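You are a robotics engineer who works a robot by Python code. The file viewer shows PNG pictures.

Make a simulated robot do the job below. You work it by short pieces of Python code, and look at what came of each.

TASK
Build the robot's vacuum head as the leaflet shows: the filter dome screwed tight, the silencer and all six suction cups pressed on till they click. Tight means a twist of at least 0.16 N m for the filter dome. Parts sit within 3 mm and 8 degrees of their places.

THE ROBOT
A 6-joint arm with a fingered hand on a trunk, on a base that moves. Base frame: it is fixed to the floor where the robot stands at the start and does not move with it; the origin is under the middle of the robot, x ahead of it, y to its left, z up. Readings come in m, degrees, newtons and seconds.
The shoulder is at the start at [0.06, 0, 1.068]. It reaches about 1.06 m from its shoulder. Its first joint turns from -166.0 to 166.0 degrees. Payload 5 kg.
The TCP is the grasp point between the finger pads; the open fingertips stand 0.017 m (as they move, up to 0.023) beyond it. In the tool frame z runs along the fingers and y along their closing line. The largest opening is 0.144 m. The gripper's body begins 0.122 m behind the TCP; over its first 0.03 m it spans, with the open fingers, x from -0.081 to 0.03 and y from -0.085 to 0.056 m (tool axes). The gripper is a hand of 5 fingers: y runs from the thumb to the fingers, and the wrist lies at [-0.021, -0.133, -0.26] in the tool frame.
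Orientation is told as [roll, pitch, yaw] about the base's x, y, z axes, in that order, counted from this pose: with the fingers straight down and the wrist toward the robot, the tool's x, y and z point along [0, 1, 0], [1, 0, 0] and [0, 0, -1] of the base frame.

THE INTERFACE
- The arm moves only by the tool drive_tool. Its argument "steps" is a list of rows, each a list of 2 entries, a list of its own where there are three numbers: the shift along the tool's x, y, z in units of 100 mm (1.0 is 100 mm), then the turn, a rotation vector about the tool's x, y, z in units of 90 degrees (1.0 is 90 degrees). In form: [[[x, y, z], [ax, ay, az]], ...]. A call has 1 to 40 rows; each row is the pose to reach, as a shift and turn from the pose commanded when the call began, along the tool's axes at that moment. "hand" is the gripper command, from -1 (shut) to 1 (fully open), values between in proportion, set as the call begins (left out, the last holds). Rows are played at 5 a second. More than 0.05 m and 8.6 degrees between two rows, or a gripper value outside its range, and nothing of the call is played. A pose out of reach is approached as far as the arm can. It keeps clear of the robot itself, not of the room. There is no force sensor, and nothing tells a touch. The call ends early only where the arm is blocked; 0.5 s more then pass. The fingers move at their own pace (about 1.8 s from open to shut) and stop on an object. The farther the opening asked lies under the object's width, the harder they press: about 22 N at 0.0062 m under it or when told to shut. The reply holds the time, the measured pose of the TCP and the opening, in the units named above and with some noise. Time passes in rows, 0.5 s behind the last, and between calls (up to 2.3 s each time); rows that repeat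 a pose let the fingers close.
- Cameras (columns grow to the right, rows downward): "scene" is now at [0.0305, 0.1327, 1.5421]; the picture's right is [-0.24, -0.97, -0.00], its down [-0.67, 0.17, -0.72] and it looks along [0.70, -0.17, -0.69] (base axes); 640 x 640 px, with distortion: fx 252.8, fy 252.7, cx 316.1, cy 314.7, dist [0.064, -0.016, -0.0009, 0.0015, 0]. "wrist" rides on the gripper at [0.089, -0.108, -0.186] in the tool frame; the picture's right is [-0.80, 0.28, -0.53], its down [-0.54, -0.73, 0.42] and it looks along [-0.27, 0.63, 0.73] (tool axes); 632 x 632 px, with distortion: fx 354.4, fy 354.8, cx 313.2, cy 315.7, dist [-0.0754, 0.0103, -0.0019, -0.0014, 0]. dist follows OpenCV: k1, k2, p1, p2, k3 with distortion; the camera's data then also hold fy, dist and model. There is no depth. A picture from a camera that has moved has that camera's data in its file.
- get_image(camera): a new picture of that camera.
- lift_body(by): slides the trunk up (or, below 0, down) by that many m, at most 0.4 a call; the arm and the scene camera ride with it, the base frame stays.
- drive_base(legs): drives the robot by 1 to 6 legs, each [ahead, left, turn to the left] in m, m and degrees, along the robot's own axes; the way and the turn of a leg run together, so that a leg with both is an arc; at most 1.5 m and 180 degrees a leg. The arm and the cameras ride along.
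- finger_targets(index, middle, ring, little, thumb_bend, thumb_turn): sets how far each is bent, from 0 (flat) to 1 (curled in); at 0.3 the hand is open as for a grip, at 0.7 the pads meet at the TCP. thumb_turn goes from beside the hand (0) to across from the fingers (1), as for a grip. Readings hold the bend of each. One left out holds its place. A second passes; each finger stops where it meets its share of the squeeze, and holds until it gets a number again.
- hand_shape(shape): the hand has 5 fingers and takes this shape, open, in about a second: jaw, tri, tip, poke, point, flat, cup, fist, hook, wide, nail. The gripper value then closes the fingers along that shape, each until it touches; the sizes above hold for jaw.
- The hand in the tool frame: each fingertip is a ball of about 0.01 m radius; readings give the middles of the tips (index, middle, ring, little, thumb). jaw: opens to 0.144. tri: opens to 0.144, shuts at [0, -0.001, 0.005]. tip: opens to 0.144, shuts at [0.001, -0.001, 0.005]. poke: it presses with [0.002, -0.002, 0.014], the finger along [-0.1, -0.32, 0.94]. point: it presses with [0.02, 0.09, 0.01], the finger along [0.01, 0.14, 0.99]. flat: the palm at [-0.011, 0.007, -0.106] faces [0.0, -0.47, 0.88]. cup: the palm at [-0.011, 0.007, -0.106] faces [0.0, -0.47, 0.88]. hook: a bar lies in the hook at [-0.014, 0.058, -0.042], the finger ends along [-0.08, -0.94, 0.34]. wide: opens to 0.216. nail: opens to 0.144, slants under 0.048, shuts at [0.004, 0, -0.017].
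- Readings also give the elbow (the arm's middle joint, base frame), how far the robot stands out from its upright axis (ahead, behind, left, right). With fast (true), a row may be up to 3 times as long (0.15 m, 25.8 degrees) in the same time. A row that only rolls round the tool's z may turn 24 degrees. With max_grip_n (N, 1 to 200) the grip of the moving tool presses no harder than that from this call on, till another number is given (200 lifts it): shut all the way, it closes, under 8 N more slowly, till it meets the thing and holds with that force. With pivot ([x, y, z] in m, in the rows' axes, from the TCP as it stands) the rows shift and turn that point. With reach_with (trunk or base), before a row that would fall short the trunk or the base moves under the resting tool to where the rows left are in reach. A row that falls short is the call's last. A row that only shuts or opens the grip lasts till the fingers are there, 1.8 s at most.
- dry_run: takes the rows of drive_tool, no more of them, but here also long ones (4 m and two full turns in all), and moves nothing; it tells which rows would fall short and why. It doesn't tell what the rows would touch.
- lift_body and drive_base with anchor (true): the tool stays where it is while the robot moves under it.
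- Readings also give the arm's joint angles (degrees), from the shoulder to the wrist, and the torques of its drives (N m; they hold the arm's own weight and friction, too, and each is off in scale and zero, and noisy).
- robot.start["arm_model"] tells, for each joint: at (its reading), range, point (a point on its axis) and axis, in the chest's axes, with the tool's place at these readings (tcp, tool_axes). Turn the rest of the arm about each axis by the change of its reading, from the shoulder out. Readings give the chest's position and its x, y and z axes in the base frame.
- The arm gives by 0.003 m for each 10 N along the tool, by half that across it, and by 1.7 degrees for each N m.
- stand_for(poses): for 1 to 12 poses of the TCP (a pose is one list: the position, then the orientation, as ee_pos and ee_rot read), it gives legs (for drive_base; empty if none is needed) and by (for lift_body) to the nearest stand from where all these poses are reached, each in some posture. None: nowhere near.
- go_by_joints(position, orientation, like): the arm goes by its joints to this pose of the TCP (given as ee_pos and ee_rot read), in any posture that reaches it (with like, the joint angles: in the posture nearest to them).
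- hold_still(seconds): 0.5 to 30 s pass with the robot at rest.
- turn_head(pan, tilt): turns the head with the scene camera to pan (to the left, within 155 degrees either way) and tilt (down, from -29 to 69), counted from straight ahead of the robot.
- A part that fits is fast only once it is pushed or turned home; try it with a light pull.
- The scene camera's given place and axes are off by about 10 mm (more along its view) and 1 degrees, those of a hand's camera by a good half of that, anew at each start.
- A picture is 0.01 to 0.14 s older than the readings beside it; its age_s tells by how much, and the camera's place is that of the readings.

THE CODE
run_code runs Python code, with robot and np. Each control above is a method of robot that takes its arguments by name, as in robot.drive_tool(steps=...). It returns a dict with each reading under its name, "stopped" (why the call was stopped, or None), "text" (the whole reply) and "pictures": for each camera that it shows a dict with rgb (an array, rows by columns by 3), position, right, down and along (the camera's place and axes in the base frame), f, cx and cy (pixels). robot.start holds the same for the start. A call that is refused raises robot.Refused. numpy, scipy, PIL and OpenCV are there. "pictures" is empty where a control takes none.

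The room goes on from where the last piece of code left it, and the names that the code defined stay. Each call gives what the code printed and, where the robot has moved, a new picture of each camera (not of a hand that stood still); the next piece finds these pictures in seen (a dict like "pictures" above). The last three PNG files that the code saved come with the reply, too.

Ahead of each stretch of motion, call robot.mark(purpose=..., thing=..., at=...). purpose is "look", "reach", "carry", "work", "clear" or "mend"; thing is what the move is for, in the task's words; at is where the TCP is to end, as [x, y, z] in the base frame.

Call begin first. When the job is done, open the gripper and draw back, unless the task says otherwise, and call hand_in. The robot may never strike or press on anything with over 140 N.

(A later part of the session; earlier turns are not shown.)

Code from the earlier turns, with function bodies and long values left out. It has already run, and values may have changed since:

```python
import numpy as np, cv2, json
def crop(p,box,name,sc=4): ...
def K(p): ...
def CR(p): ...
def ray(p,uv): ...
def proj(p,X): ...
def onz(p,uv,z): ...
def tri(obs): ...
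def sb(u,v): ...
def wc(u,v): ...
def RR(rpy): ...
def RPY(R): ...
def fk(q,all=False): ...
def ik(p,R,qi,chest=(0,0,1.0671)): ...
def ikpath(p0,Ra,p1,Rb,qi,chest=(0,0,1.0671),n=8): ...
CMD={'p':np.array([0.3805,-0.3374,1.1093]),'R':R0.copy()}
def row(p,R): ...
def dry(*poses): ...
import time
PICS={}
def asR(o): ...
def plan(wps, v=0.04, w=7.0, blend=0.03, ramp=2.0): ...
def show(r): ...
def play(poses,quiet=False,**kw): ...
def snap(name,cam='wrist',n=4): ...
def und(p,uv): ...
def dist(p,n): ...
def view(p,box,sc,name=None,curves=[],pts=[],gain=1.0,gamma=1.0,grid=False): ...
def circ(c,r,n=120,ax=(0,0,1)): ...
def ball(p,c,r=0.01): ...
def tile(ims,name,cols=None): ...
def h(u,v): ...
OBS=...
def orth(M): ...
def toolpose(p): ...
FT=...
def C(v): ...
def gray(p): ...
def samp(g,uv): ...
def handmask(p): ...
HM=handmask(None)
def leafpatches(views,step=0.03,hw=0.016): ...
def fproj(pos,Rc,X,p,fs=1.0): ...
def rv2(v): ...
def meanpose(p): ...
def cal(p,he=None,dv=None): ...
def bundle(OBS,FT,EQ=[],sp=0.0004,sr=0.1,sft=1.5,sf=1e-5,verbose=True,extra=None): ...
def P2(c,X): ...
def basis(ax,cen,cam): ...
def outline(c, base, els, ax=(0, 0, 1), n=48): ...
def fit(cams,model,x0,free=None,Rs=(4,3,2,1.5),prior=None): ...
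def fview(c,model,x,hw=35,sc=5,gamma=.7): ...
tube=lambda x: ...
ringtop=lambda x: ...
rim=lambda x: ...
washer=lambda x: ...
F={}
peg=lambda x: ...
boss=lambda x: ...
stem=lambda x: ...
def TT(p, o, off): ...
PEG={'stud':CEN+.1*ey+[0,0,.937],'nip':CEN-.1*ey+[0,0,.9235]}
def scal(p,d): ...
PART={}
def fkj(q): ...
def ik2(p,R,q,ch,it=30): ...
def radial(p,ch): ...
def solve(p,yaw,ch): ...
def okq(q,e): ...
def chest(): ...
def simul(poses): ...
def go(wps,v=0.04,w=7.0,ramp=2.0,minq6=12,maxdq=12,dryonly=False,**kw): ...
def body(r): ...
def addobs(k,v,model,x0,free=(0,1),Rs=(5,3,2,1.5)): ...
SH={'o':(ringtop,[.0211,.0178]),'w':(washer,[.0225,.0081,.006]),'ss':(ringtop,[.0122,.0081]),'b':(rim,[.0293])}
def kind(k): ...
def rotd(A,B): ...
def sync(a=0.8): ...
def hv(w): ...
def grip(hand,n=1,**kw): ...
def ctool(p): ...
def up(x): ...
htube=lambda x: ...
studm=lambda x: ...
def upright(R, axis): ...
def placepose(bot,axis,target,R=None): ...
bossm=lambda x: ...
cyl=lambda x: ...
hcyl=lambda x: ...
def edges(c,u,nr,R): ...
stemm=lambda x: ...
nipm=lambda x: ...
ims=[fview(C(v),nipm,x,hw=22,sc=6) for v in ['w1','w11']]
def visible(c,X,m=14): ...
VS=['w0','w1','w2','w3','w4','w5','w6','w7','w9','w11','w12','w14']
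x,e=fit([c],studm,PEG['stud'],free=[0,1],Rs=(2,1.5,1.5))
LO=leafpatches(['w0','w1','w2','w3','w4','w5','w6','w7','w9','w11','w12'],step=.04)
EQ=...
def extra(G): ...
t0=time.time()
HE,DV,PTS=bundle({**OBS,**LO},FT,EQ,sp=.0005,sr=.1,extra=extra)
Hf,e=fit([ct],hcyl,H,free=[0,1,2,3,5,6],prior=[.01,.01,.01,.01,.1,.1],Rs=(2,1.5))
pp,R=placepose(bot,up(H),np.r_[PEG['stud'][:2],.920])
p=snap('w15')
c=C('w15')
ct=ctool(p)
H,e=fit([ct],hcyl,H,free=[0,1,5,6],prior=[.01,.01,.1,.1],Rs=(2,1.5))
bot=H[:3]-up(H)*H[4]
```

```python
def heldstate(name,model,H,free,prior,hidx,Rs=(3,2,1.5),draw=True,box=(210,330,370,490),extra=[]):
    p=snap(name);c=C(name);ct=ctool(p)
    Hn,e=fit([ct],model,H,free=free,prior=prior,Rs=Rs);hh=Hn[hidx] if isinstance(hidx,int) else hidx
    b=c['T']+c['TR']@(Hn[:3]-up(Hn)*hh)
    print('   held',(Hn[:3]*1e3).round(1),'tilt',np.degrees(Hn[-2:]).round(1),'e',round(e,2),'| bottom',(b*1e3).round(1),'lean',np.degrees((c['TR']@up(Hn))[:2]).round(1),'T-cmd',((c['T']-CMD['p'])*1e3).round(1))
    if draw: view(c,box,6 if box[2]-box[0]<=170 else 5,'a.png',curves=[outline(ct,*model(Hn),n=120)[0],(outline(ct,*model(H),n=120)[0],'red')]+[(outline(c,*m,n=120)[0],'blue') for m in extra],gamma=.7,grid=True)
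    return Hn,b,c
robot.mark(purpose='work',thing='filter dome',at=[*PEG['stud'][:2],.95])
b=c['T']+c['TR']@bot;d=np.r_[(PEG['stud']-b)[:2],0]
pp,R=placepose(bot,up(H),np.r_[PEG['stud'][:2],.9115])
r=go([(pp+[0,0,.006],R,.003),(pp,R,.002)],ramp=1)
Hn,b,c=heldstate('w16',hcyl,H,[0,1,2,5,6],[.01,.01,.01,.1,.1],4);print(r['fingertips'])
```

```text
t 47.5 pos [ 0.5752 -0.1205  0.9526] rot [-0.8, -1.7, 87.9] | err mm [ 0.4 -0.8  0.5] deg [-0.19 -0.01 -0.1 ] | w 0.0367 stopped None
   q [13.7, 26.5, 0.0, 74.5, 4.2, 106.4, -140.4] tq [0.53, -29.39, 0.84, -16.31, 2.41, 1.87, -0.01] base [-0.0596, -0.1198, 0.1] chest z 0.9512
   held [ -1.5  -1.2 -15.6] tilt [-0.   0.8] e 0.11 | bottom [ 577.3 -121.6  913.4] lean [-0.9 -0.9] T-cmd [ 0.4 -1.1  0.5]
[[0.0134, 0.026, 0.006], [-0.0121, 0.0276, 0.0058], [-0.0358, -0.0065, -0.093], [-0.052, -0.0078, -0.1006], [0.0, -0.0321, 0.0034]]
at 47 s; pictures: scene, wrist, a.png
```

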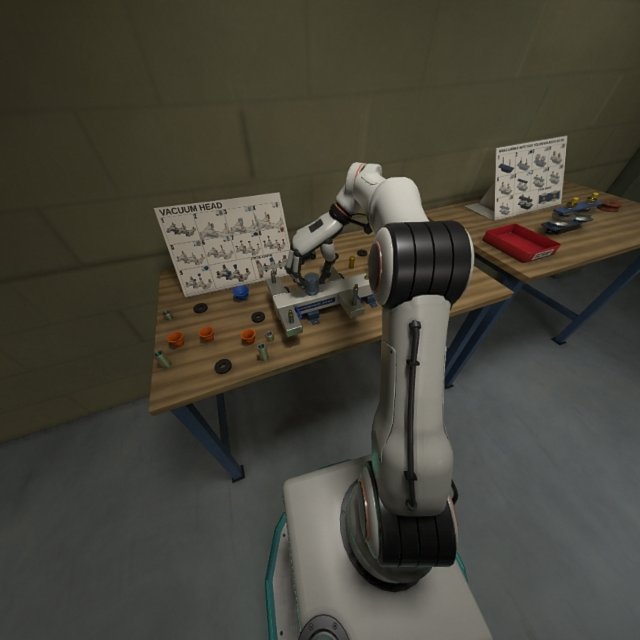

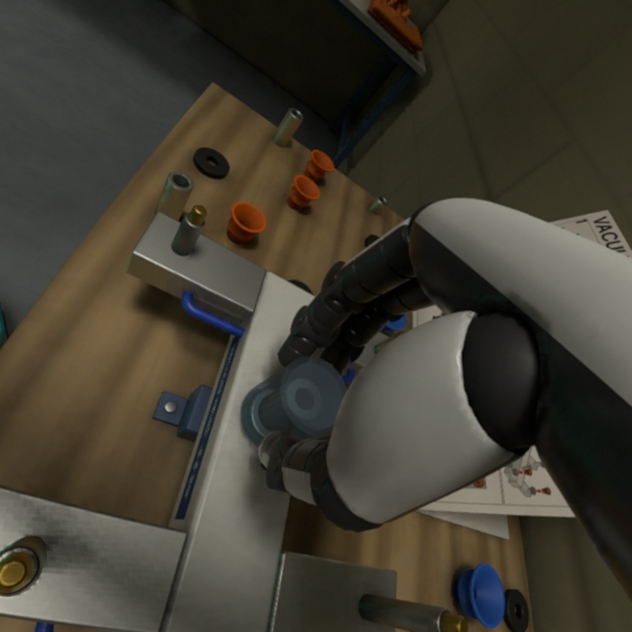

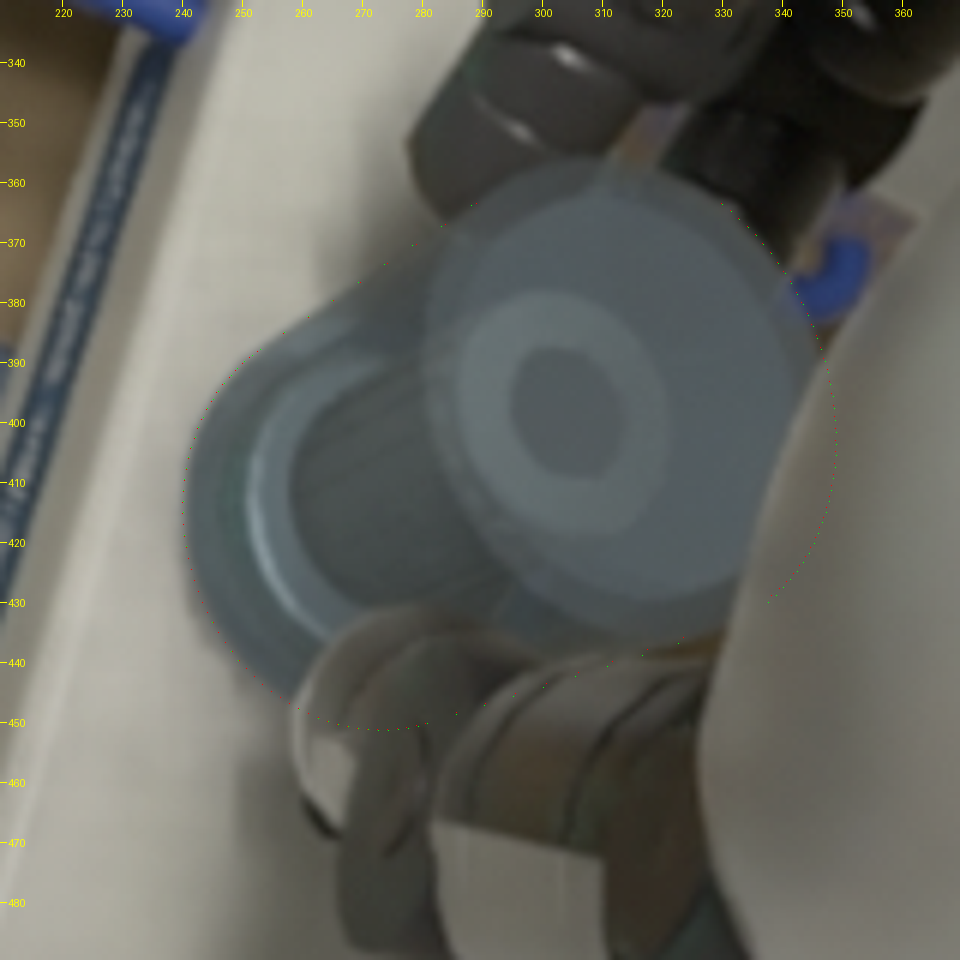

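```python
r=go([(CMD['p']+[0,0.0005,-.004],None,.002)],ramp=1)
Hn,b,c=heldstate('w17',hcyl,H,[0,1,5,6],[.01,.01,.1,.1],4);print(r['fingertips'])
```

```text
t 48.2 pos [ 0.5771 -0.1193  0.9513] rot [-0.9, -1.6, 87.9] | err mm [ 2.3 -0.1  3.2] deg [-0.3  -0.11 -0.11] | w 0.0362 stopped None
   q [13.6, 26.5, 0.0, 74.7, 4.4, 106.0, -140.2] tq [-0.35, -25.86, 1.19, -13.24, 1.91, 1.31, -0.03] base [-0.0596, -0.1198, 0.1] chest z 0.9514
   held [ -2.9   1.2 -14.2] tilt [-1.5  3.2] e 0.17 | bottom [ 578.5 -119.9  910.6] lean [0.6 1.6] T-cmd [1.6 0.1 3. ]
[[0.0134, 0.026, 0.006], [-0.0121, 0.0276, 0.0058], [-0.0358, -0.0065, -0.093], [-0.052, -0.0078, -0.1006], [0.0, -0.0321, 0.0034]]
at 48 s; pictures: scene, wrist, a.png
```

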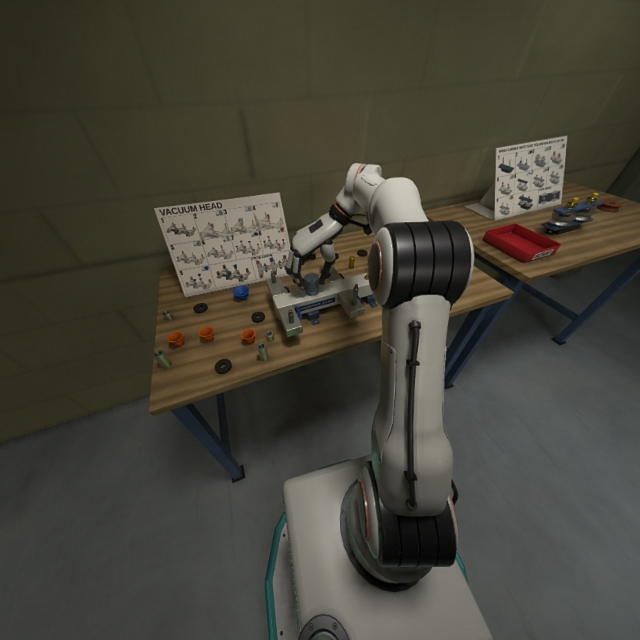

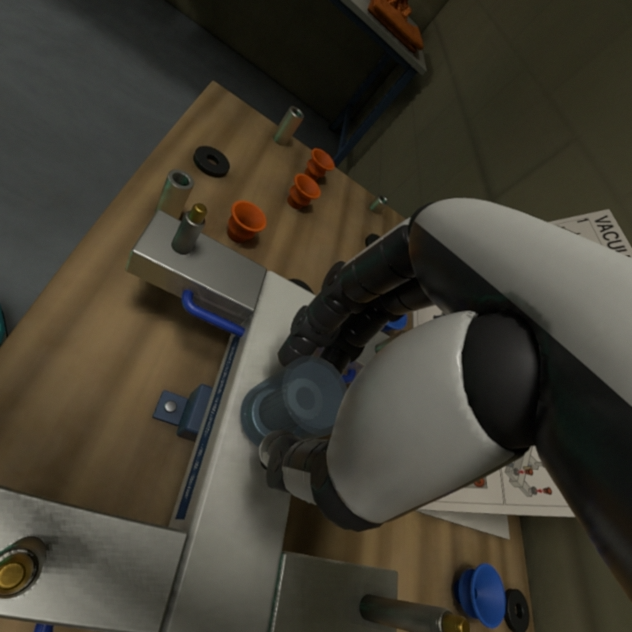

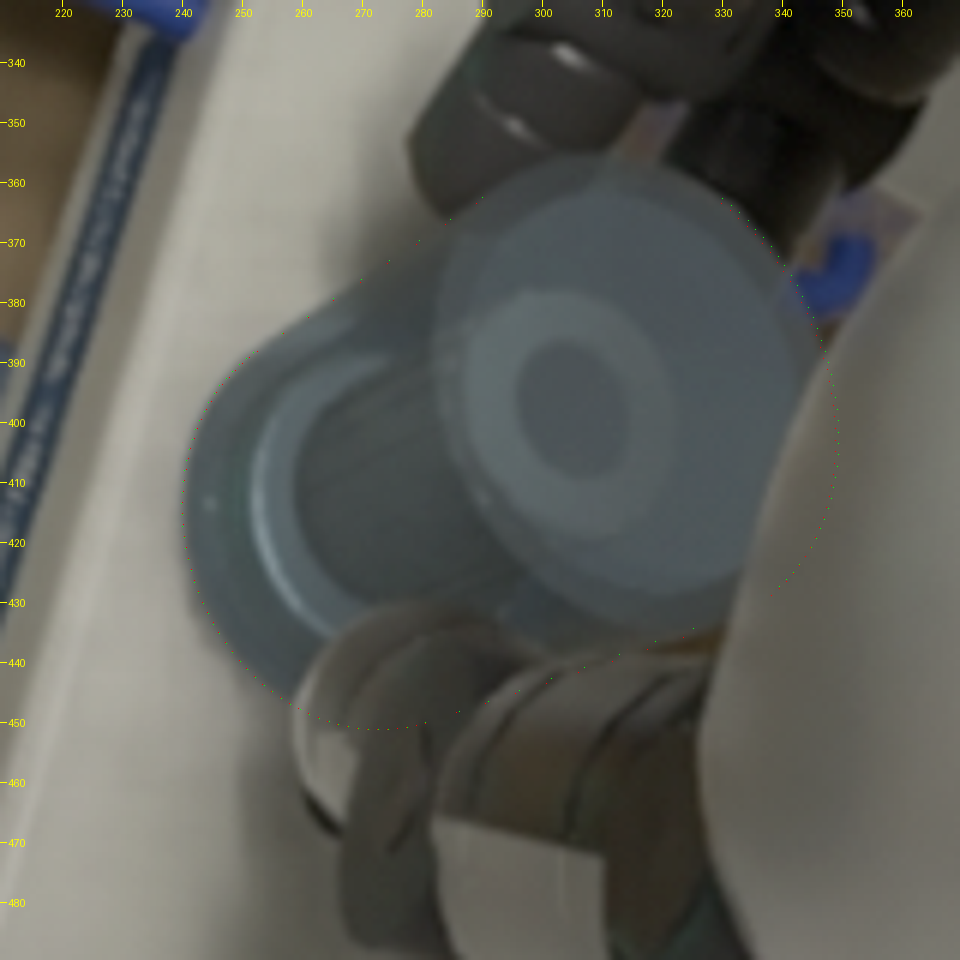

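```python
def turnposes(ang,dz=0,step=6.0,axis=None):
    axis=PEG['stud'] if axis is None else axis
    n=int(np.ceil(abs(ang)/step))+1;s_=np.r_[.5,np.ones(n-2),.5];s_=np.cumsum(s_)/s_.sum();out=[]
    for t in s_:
        Rz=rv2([0,0,np.radians(ang*t)]);out.append((axis+Rz@(CMD['p']-axis)+[0,0,dz*t],Rz@CMD['R']))
    return out
ps=turnposes(-88,0);Q,E=simul(ps);print(Q[-1].round(),E,np.abs(np.diff(Q,axis=0)).max(0).round(1))
r=play(ps)
Hn,b,c=heldstate('w18',hcyl,H,[0,1,2,5,6],[.01,.01,.001,.1,.1],4);print(r['fingertips'])
```

```text
[  2.  -0.   0. 110.  -8.  36. -13.] 6.950504546453128e-06 [ 1.8  2.5  0.   3.6  8.2  5.7 13.7]
t 51.7 pos [ 0.5775 -0.119   0.9524] rot [-0.4, -1.8, 0.2] | err mm [-0.3 -1.2  4.3] deg [0.38 0.09 0.21] | w 0.0362 stopped None
   q [2.5, -0.5, 0.0, 109.7, -6.9, 36.9, -14.0] tq [-0.09, -19.05, 1.15, -17.94, 0.23, -1.98, 0.01] base [-0.0596, -0.1198, 0.1] chest z 0.9517
   held [ -2.8   0.2 -14.2] tilt [-0.9  3. ] e 0.07 | bottom [ 576.2 -120.8  911.1] lean [ 1.2 -0.5] T-cmd [-0.3 -0.7  3.6]
[[0.0134, 0.026, 0.006], [-0.0122, 0.027, 0.0047], [-0.0358, -0.0065, -0.093], [-0.052, -0.0078, -0.1006], [0.0001, -0.0324, 0.0045]]
at 52 s; pictures: scene, wrist, a.png
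```

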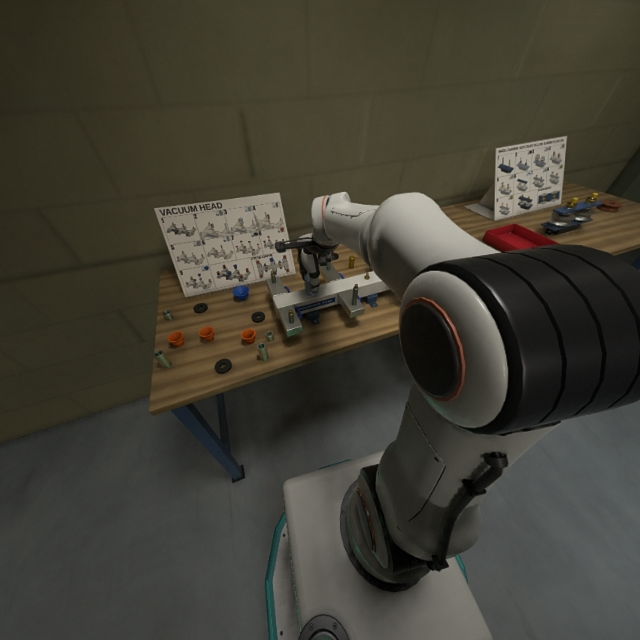

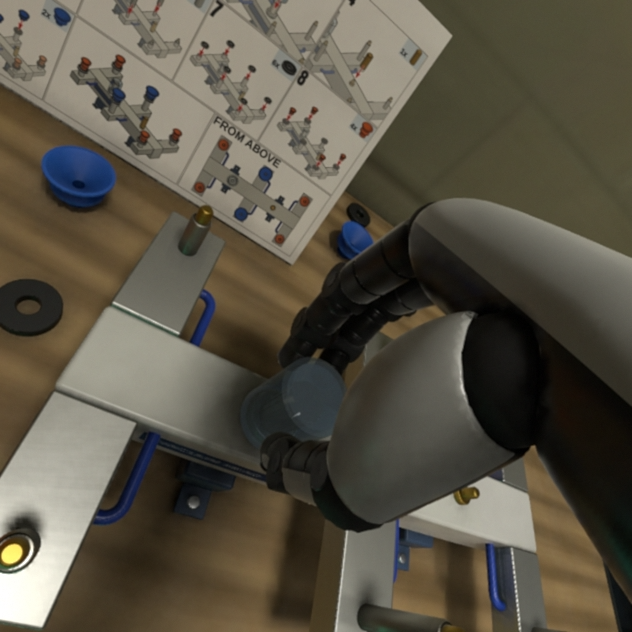

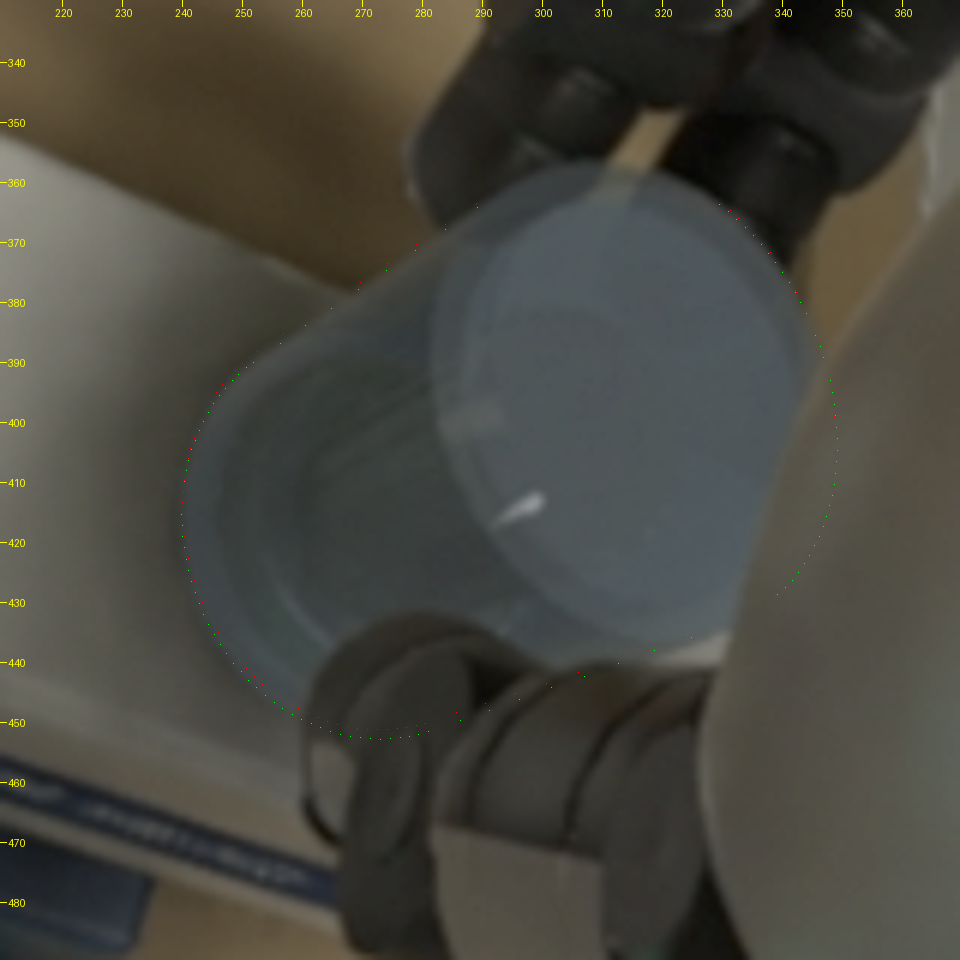

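```python
ps=turnposes(-95,-.0005);Q,E=simul(ps);print(Q[-1].round(),E,np.abs(np.diff(Q,axis=0)).max(0).round(1),robot.dry_run(steps=[row(*a) for a in ps])['text'][:60])
r=play(ps)
Hn,b,c=heldstate('w19',hcyl,H,[0,1,2,5,6],[.01,.01,.001,.1,.1],4);print(r['fingertips'])
```

```text
[-14.  25.   0.  78. -73. 112.  76.] 9.755674425793877e-06 [ 1.9  2.5  0.   3.5  9.5  5.9 13.6] every row is in reach
fingertips at the last pose, as now be
t 55.4 pos [ 0.5798 -0.1214  0.9502] rot [-0.7, -1.8, -94.7] | err mm [ 0.5 -0.3  2.6] deg [ 0.08 -0.09  0.3 ] | w 0.036 stopped None
   q [-13.7, 24.0, 0.0, 78.7, -72.8, 111.9, 75.4] tq [0.79, -26.06, 1.26, -14.93, -1.96, -0.89, 0.05] base [-0.0597, -0.1198, 0.1] chest z 0.951
   held [ -3.8   0.3 -14.2] tilt [-1.1  3. ] e 0.06 | bottom [ 576.5 -119.8  909.3] lean [-0.6 -1.1] T-cmd [ 0.3 -0.3  2.2]
[[0.0127, 0.0248, 0.0055], [-0.0122, 0.027, 0.0047], [-0.0358, -0.0065, -0.093], [-0.052, -0.0078, -0.1006], [0.0001, -0.0324, 0.0045]]
at 55 s; pictures: scene, wrist, a.png
```

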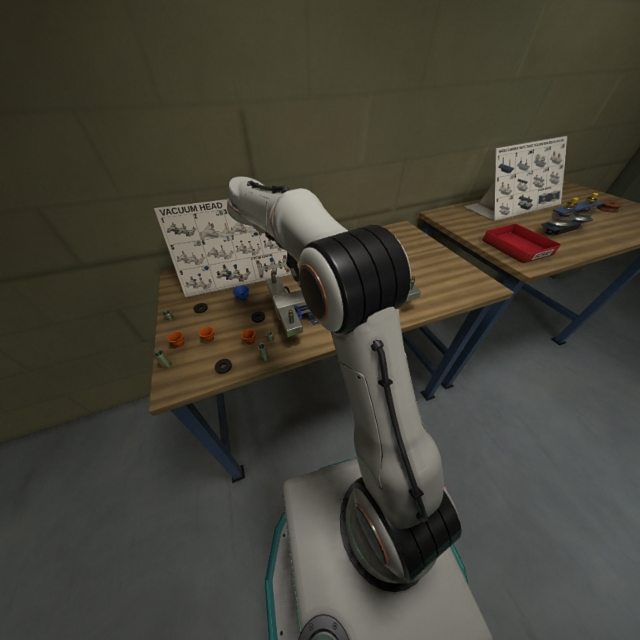

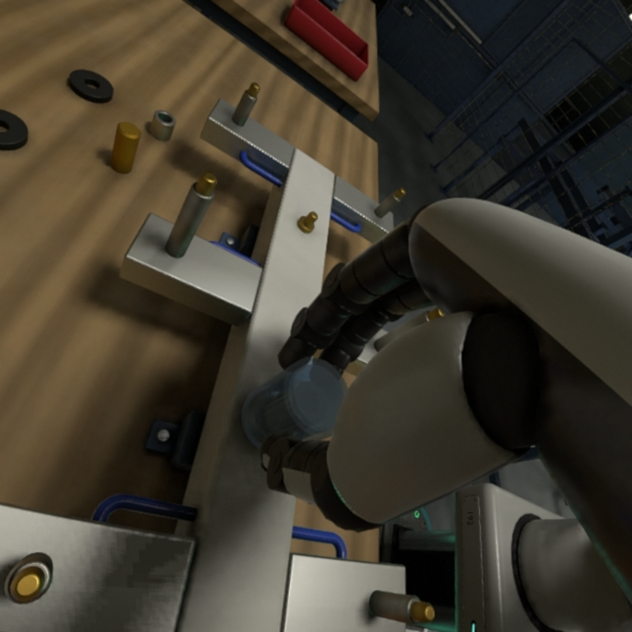

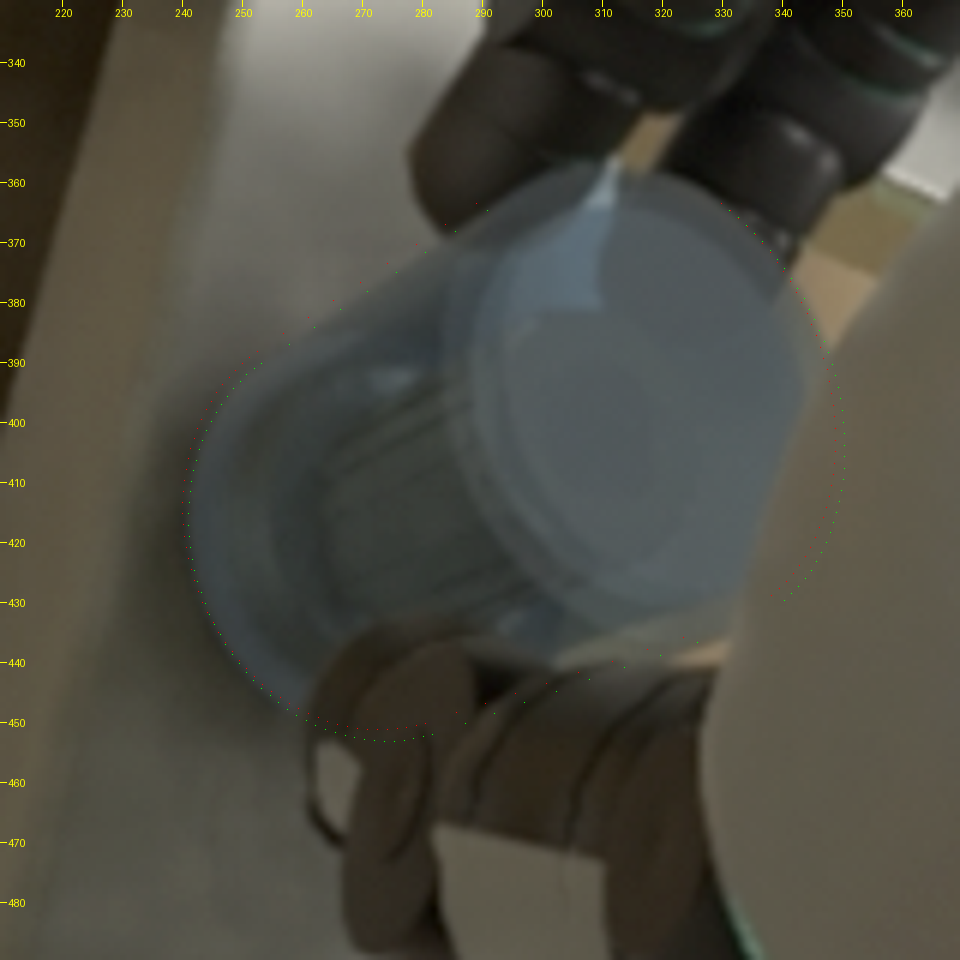

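```python
def swingback(z,yaw1=88):
    r=grip(hv(.072));sync()
    y0=RPY(CMD['R'])[2];off=np.array([-.001,-.0005,0]);tgt=np.r_[PEG['stud'][:2],z]
    wps=[(TT(tgt,(0,0,y),off),(0,0,y)) for y in np.linspace(y0,yaw1,9)[1:]]
    r=go(wps,w=8,maxdq=14);sync()
    return r
r=swingback(.951)
p=snap('w20');c=C('w20')
x,e=fit([c],cyl,[*PEG['stud'][:2],.964,.0229,.0548],free=[2]);print(x,e)
x3,e=fit([c],cyl,x,free=[0,1,2]);print(x3,e)
view(c,(210,330,370,490),6,'a.png',curves=[outline(c,*cyl(x),n=120)[0]],gamma=.7,grid=True)
```

```text
t 57.6 pos [ 0.5806 -0.1218  0.948 ] rot [-0.7, -1.9, -94.7] | err mm [ 1.3 -0.7  0.4] deg [-0.02 -0.08  0.3 ] | w 0.0715 stopped None
   q [-13.7, 24.3, 0.0, 78.6, -72.8, 111.9, 75.3] tq [0.9, -27.22, 1.15, -15.94, -2.09, -0.31, -0.12] base [-0.0597, -0.1198, 0.1] chest z 0.951
   tips [[0.0135, 0.0464, 0.0067], [-0.0126, 0.0459, 0.0053], [0.0001, -0.0481, 0.004]]
rows 65 min [ -41.   -0.    0.    2. -164.   39. -172.] max [ 13. 118.   0. 109.  19. 164.  76.] dq [  7.5  42.4   0.   50.1  65.   61.1 191.8] E 0.8173
Traceback (most recent call last):
  File "code41", line 8, in <module>
    r=swingback(.951)
  File "code41", line 6, in swingback
    r=go(wps,w=8,maxdq=14);sync()
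  File "code21", line 13, in go
    if not dryonly: raise RuntimeError('plan check')
                    ^^^^^^^^^^^^^^^^^^^^^^^^^^^^^^^^
RuntimeError: plan check
at 58 s; pictures: scene, wrist
```

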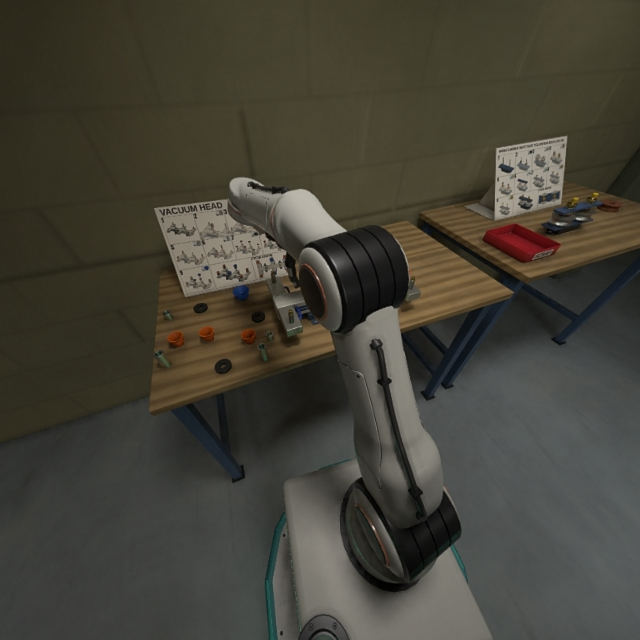

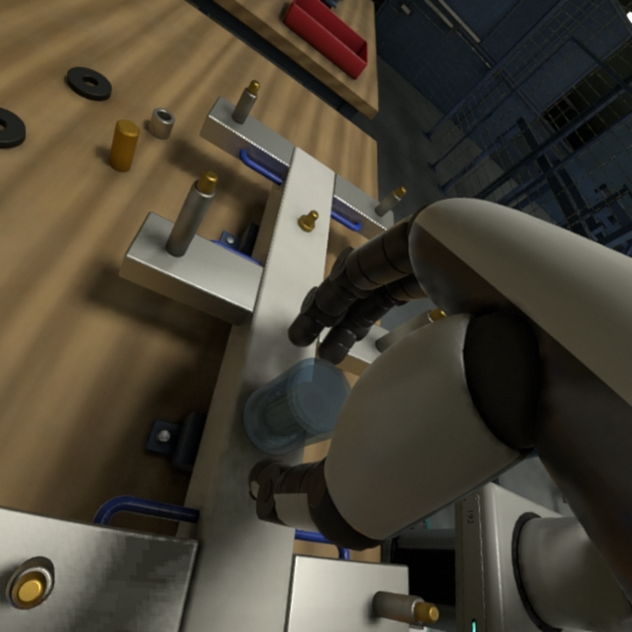

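```python
def plan(wps,v=0.04,w=7.0,ramp=2.0):
    Ps=[CMD['p']];Os=[RPY(CMD['R'])];V=[]
    for wp in wps:
        Ps.append(np.array(wp[0],float));Os.append(Os[-1] if wp[1] is None else (np.array(wp[1],float) if np.ndim(wp[1])==1 else RPY(wp[1])));V.append(wp[2] if len(wp)>2 else v)
    dt=0.05;X=[]
    for i in range(len(V)):
        T=max(np.linalg.norm(Ps[i+1]-Ps[i])/V[i],np.linalg.norm(rotd(RR(Os[i+1]),RR(Os[i])))/w,abs(Os[i+1][2]-Os[i][2])/w,dt);n=int(np.ceil(T/dt))
        for t in np.arange(1,n+1)/n: X.append(np.r_[Ps[i]+(Ps[i+1]-Ps[i])*t,Os[i]+(Os[i+1]-Os[i])*t])
    X=np.array(X);k=max(1,int(ramp/dt))
    X=np.vstack([np.tile(np.r_[Ps[0],Os[0]],(k,1)),X,np.tile(X[-1],(k-1,1))])
    X=np.stack([np.convolve(X[:,j],np.ones(k)/k,'valid') for j in range(6)],1)
    n=max(1,int(np.ceil((len(X)-1)*dt)));idx=np.linspace(0,len(X)-1,n+1)[1:]
    Y=np.stack([np.interp(idx,np.arange(len(X)),X[:,j]) for j in range(6)],1)
    return [(y[:3],RR(y[3:])) for y in Y]
def swingback(z,yaw1=88):
    y0=RPY(CMD['R'])[2];off=np.array([-.001,-.0005,0]);tgt=np.r_[PEG['stud'][:2],z]
    wps=[(TT(tgt,(0,0,y),off),(0,0,y)) for y in np.linspace(y0,yaw1,9)[1:]]
    r=go(wps,w=7.5,maxdq=14);sync()
    return r
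r=swingback(.951)
p=snap('w20');c=C('w20')
x,e=fit([c],cyl,[*PEG['stud'][:2],.964,.0229,.0548],free=[2]);print(x,e)
x3,e=fit([c],cyl,x,free=[0,1,2]);print(x3,e)
view(c,(210,330,370,490),6,'a.png',curves=[outline(c,*cyl(x),n=120)[0]],gamma=.7,grid=True)
```

```text
would fall short: row 26, 27 (row 26: joint 5 at its end (1 is at the shoulder); short by 0.002 m and 136.0 degrees; another posture of the arm reaches the last pose; with reach_with the robot looks for a place from which the rows are in reach)

Traceback (most recent call last):
  File "code42", line 21, in <module>
    r=swingback(.951)
  File "code42", line 19, in swingback
    r=go(wps,w=7.5,maxdq=14);sync()
  File "code21", line 17, in go
    if not dryonly: raise RuntimeError('reach')
                    ^^^^^^^^^^^^^^^^^^^^^^^^^^^
RuntimeError: reach
at 58 s; pictures: scene, wrist
```

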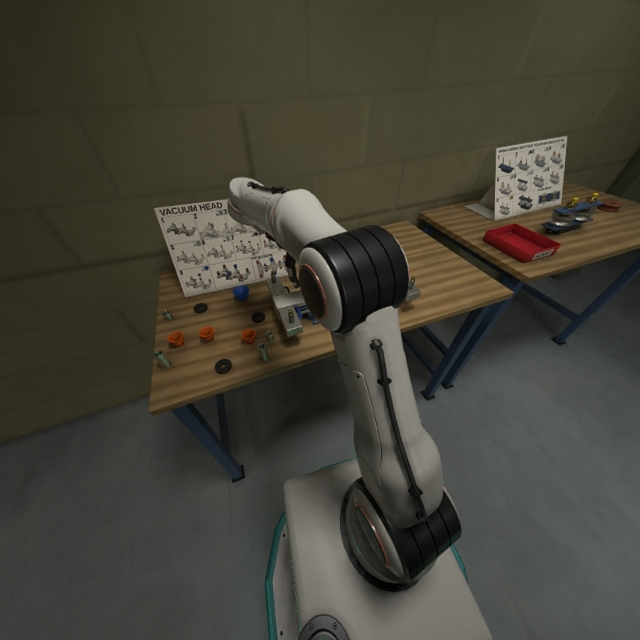

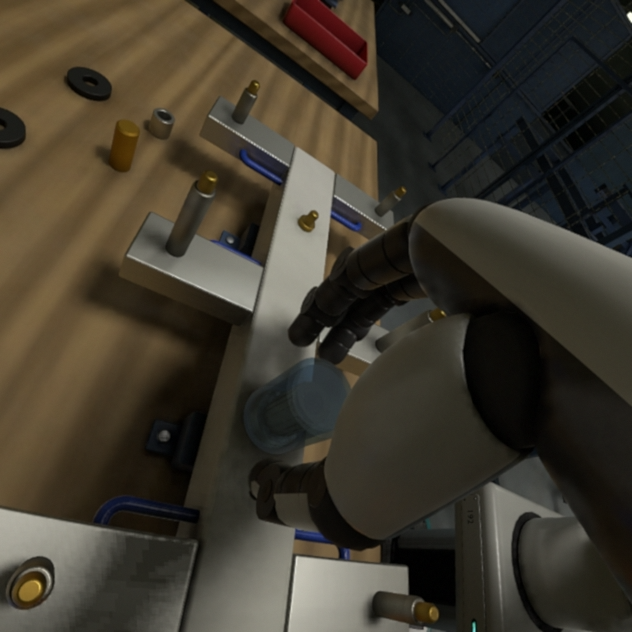

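```python
r=swingback(.951,83)
p=snap('w20');c=C('w20')
x,e=fit([c],cyl,[*PEG['stud'][:2],.964,.0229,.0548],free=[2]);print(x,e)
x3,e=fit([c],cyl,x,free=[0,1,2]);print(x3,e)
view(c,(210,330,370,490),6,'a.png',curves=[outline(c,*cyl(x),n=120)[0]],gamma=.7,grid=True)
```

```text
t 63.1 pos [ 0.5764 -0.1218  0.9519] rot [-0.5, -0.2, 83.0] | err mm [ 0.3 -2.3  0.9] deg [ 0.14 -0.52 -0.  ] | w 0.0716 stopped None
   q [13.4, 24.7, 0.0, 76.9, 5.8, 101.4, -133.8] tq [0.67, -28.07, 1.01, -16.49, 2.33, 1.64, 0.12] base [-0.0596, -0.1198, 0.1] chest z 0.951
[ 0.577  -0.1201  0.9651  0.0229  0.0548] 0.4066190689226067
[ 0.5773 -0.1208  0.9658  0.0229  0.0548] 0.12667555292307275
at 63 s; pictures: scene, wrist, a.png
```

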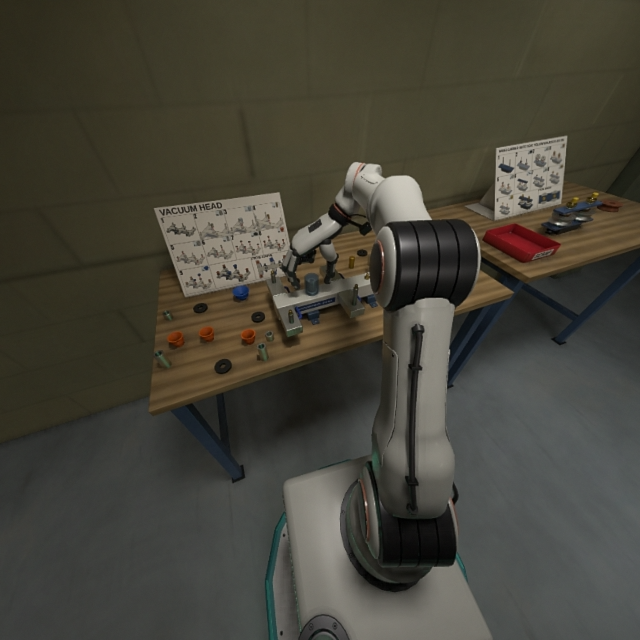

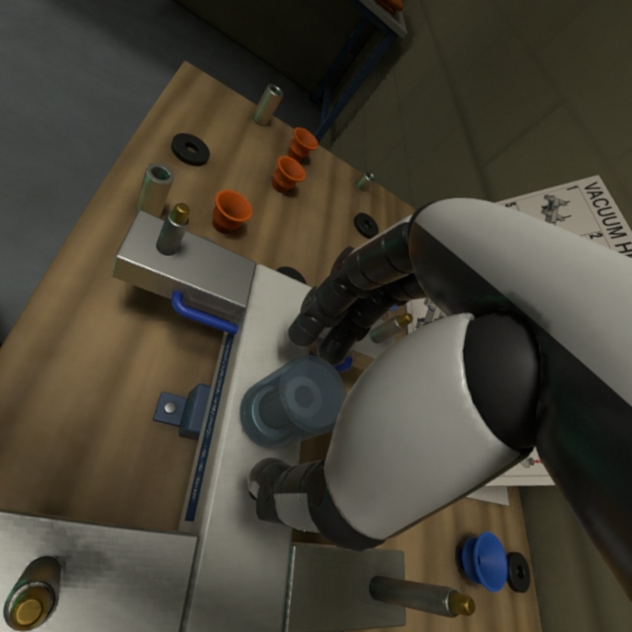

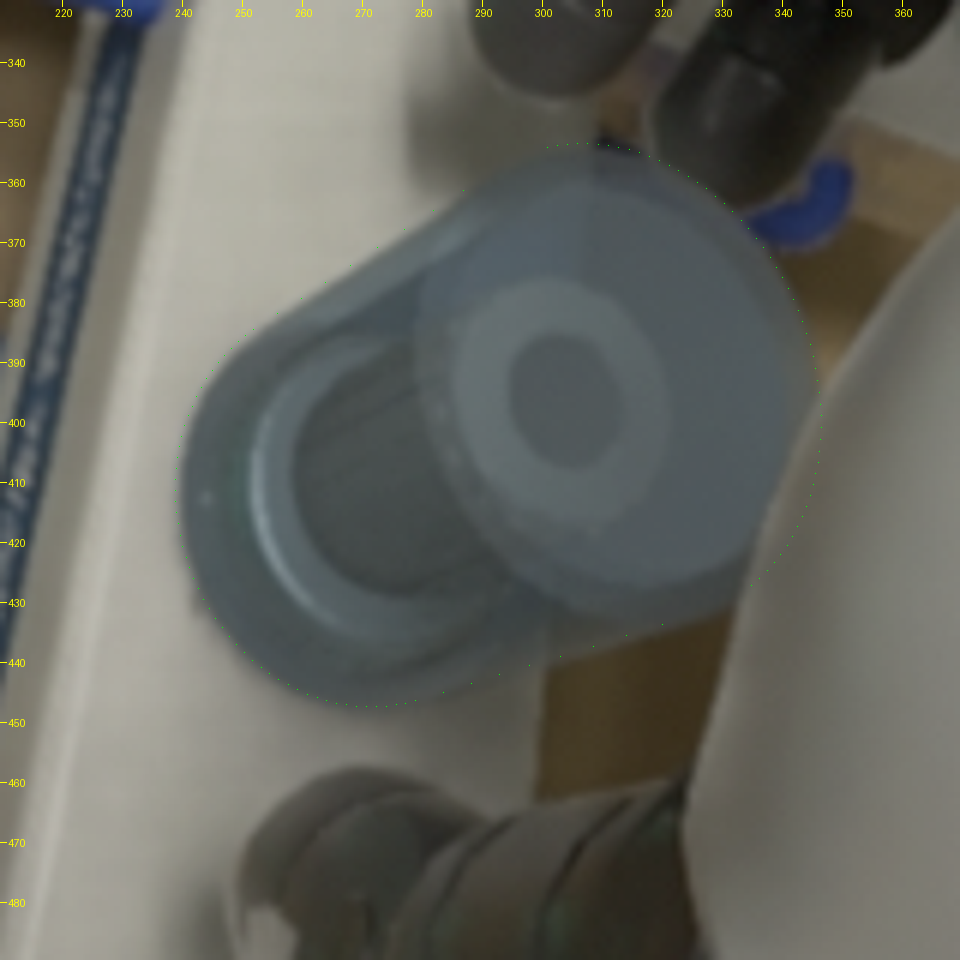

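```python
def tq7(r):
    return r['joint torques'][-1]
pp=TT(np.r_[PEG['stud'][:2],.951],(0,0,83),[-.001,-.0005,0])+[0,-.0005,0]
r=go([(pp,(0,0,83),.003)],ramp=1,hand=-1,max_grip_n=12,quiet=True)
r=grip(-1)
H,b,c=heldstate('w21',hcyl,np.r_[-.001,0,-.014,.0229,.0548,0,0],[0,1,5,6],[.01,.01,.1,.1],4,draw=False)
r=play(turnposes(-88,-.002))
Hn,b,c=heldstate('w22',hcyl,H,[0,1,2,5,6],[.01,.01,.001,.1,.1],4);print(r['fingertips'])
```

```text
t 64.6 pos [ 0.5765 -0.1197  0.9516] rot [0.3, 0.1, 82.9] | err mm [0.4 0.3 0.6] deg [-0.06  0.31 -0.1 ] | w 0.0366 stopped None
   q [13.2, 25.3, 0.0, 75.9, 5.1, 102.2, -133.3] tq [1.94, -28.04, 1.03, -15.88, 1.69, 1.11, -0.1] base [-0.0596, -0.1198, 0.1] chest z 0.951
   tips [[0.0123, 0.027, 0.0067], [-0.0119, 0.029, 0.0053], [0.0002, -0.0329, 0.0041]]
   held [ -0.9  -0.9 -14. ] tilt [ 0.3 -0.1] e 0.09 | bottom [ 577.2 -120.2  911.2] lean [-0.  0.] T-cmd [0.3 0.7 1. ]
t 68.3 pos [ 0.578  -0.1201  0.9499] rot [-0.1, 0.1, -5.1] | err mm [ 0.9 -1.   0.9] deg [-0.09  0.11 -0.1 ] | w 0.0374 stopped None
   q [1.2, 0.5, 0.0, 108.1, -14.7, 40.3, -3.9] tq [-0.24, -19.21, 0.99, -17.36, 0.37, -1.11, 0.05] base [-0.0597, -0.1198, 0.1] chest z 0.951
   held [ -1.6  -0.6 -14.2] tilt [-0.5  0.5] e 0.06 | bottom [ 577.1 -119.6  909.6] lean [ 0.6 -0.4] T-cmd [1.2 0.6 1.2]
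[[0.0126, 0.026, 0.0056], [-0.0122, 0.0277, 0.0049], [-0.0359, -0.0059, -0.0939], [-0.0522, -0.0065, -0.0993], [0.0004, -0.0321, 0.0036]]
at 68 s; pictures: scene, wrist, a.png
```

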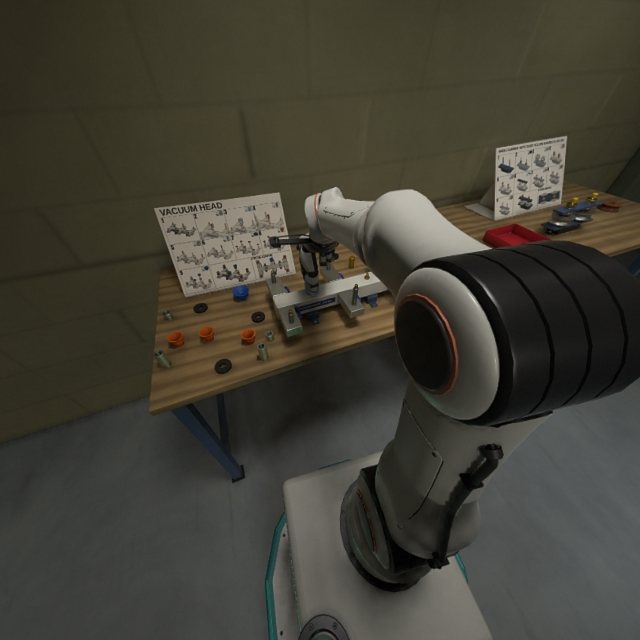

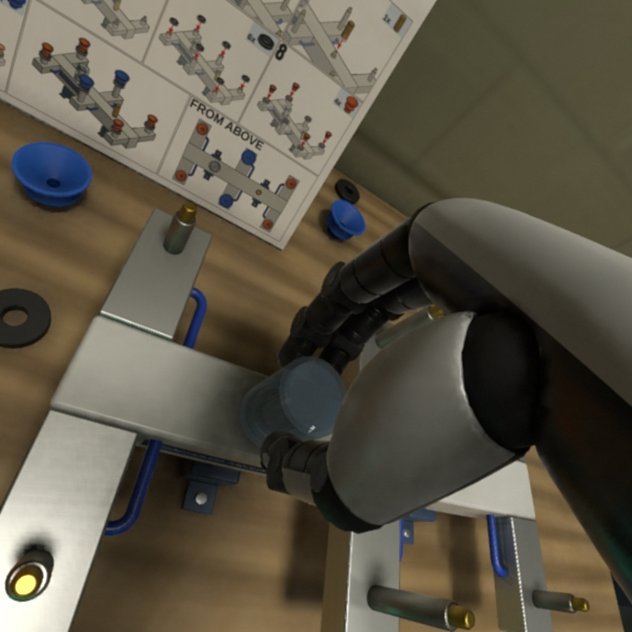

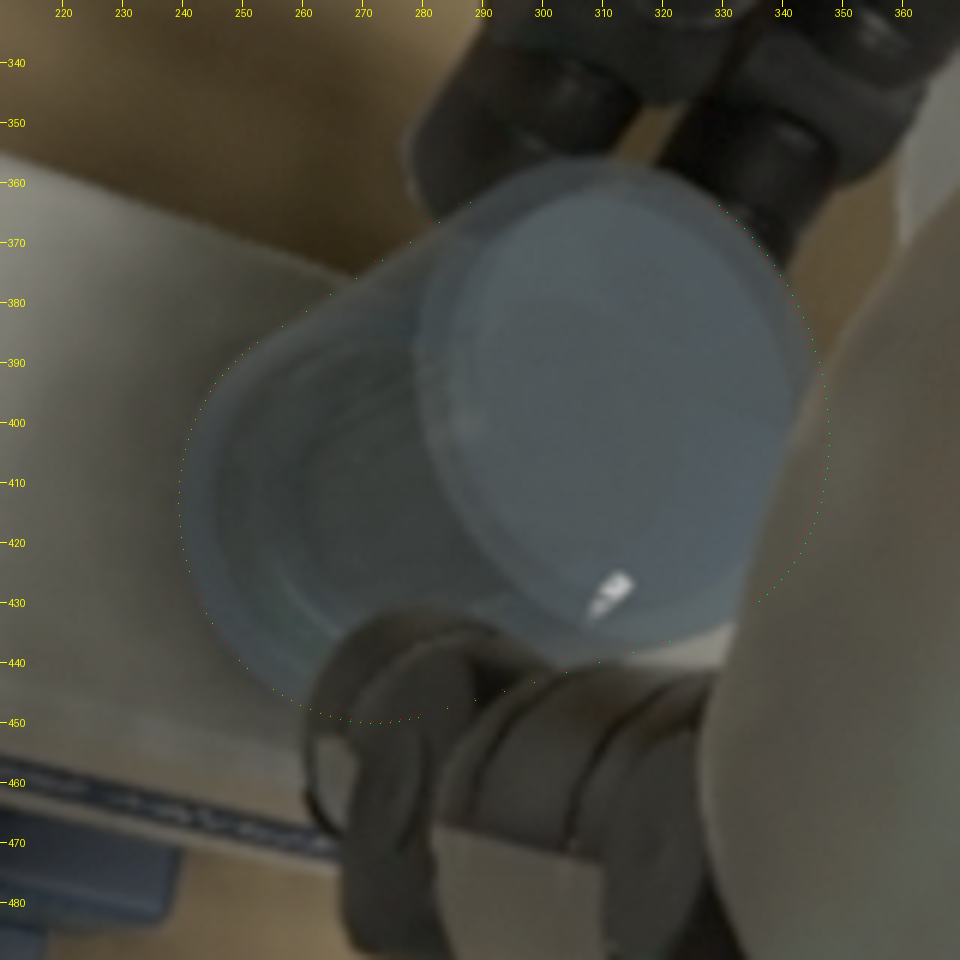

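```python
r=play(turnposes(-90,-.0015))
Hn,b,c=heldstate('w23',hcyl,H,[0,1,2,5,6],[.01,.01,.001,.1,.1],4);print(r['fingertips'])
```

```text
t 71.7 pos [ 0.5767 -0.1207  0.949 ] rot [0.3, -0.5, -95.0] | err mm [-1.3 -0.5  1.5] deg [-0.52 -0.26  0.  ] | w 0.038 stopped None
   q [-13.4, 23.0, 0.0, 79.8, -70.9, 110.3, 76.8] tq [-1.61, -25.44, 1.21, -14.92, -0.53, -0.35, -0.11] base [-0.0597, -0.1198, 0.1] chest z 0.951
   held [ -2.2   0.2 -14.4] tilt [-0.7  1.2] e 0.1 | bottom [ 575.6 -119.5  908.1] lean [-0.9 -0.7] T-cmd [-1.  -0.1  1. ]
[[0.0126, 0.026, 0.0056], [-0.0118, 0.0284, 0.0049], [-0.0359, -0.0059, -0.0939], [-0.0522, -0.0065, -0.0993], [0.0004, -0.0321, 0.0036]]
at 72 s; pictures: scene, wrist, a.png
```

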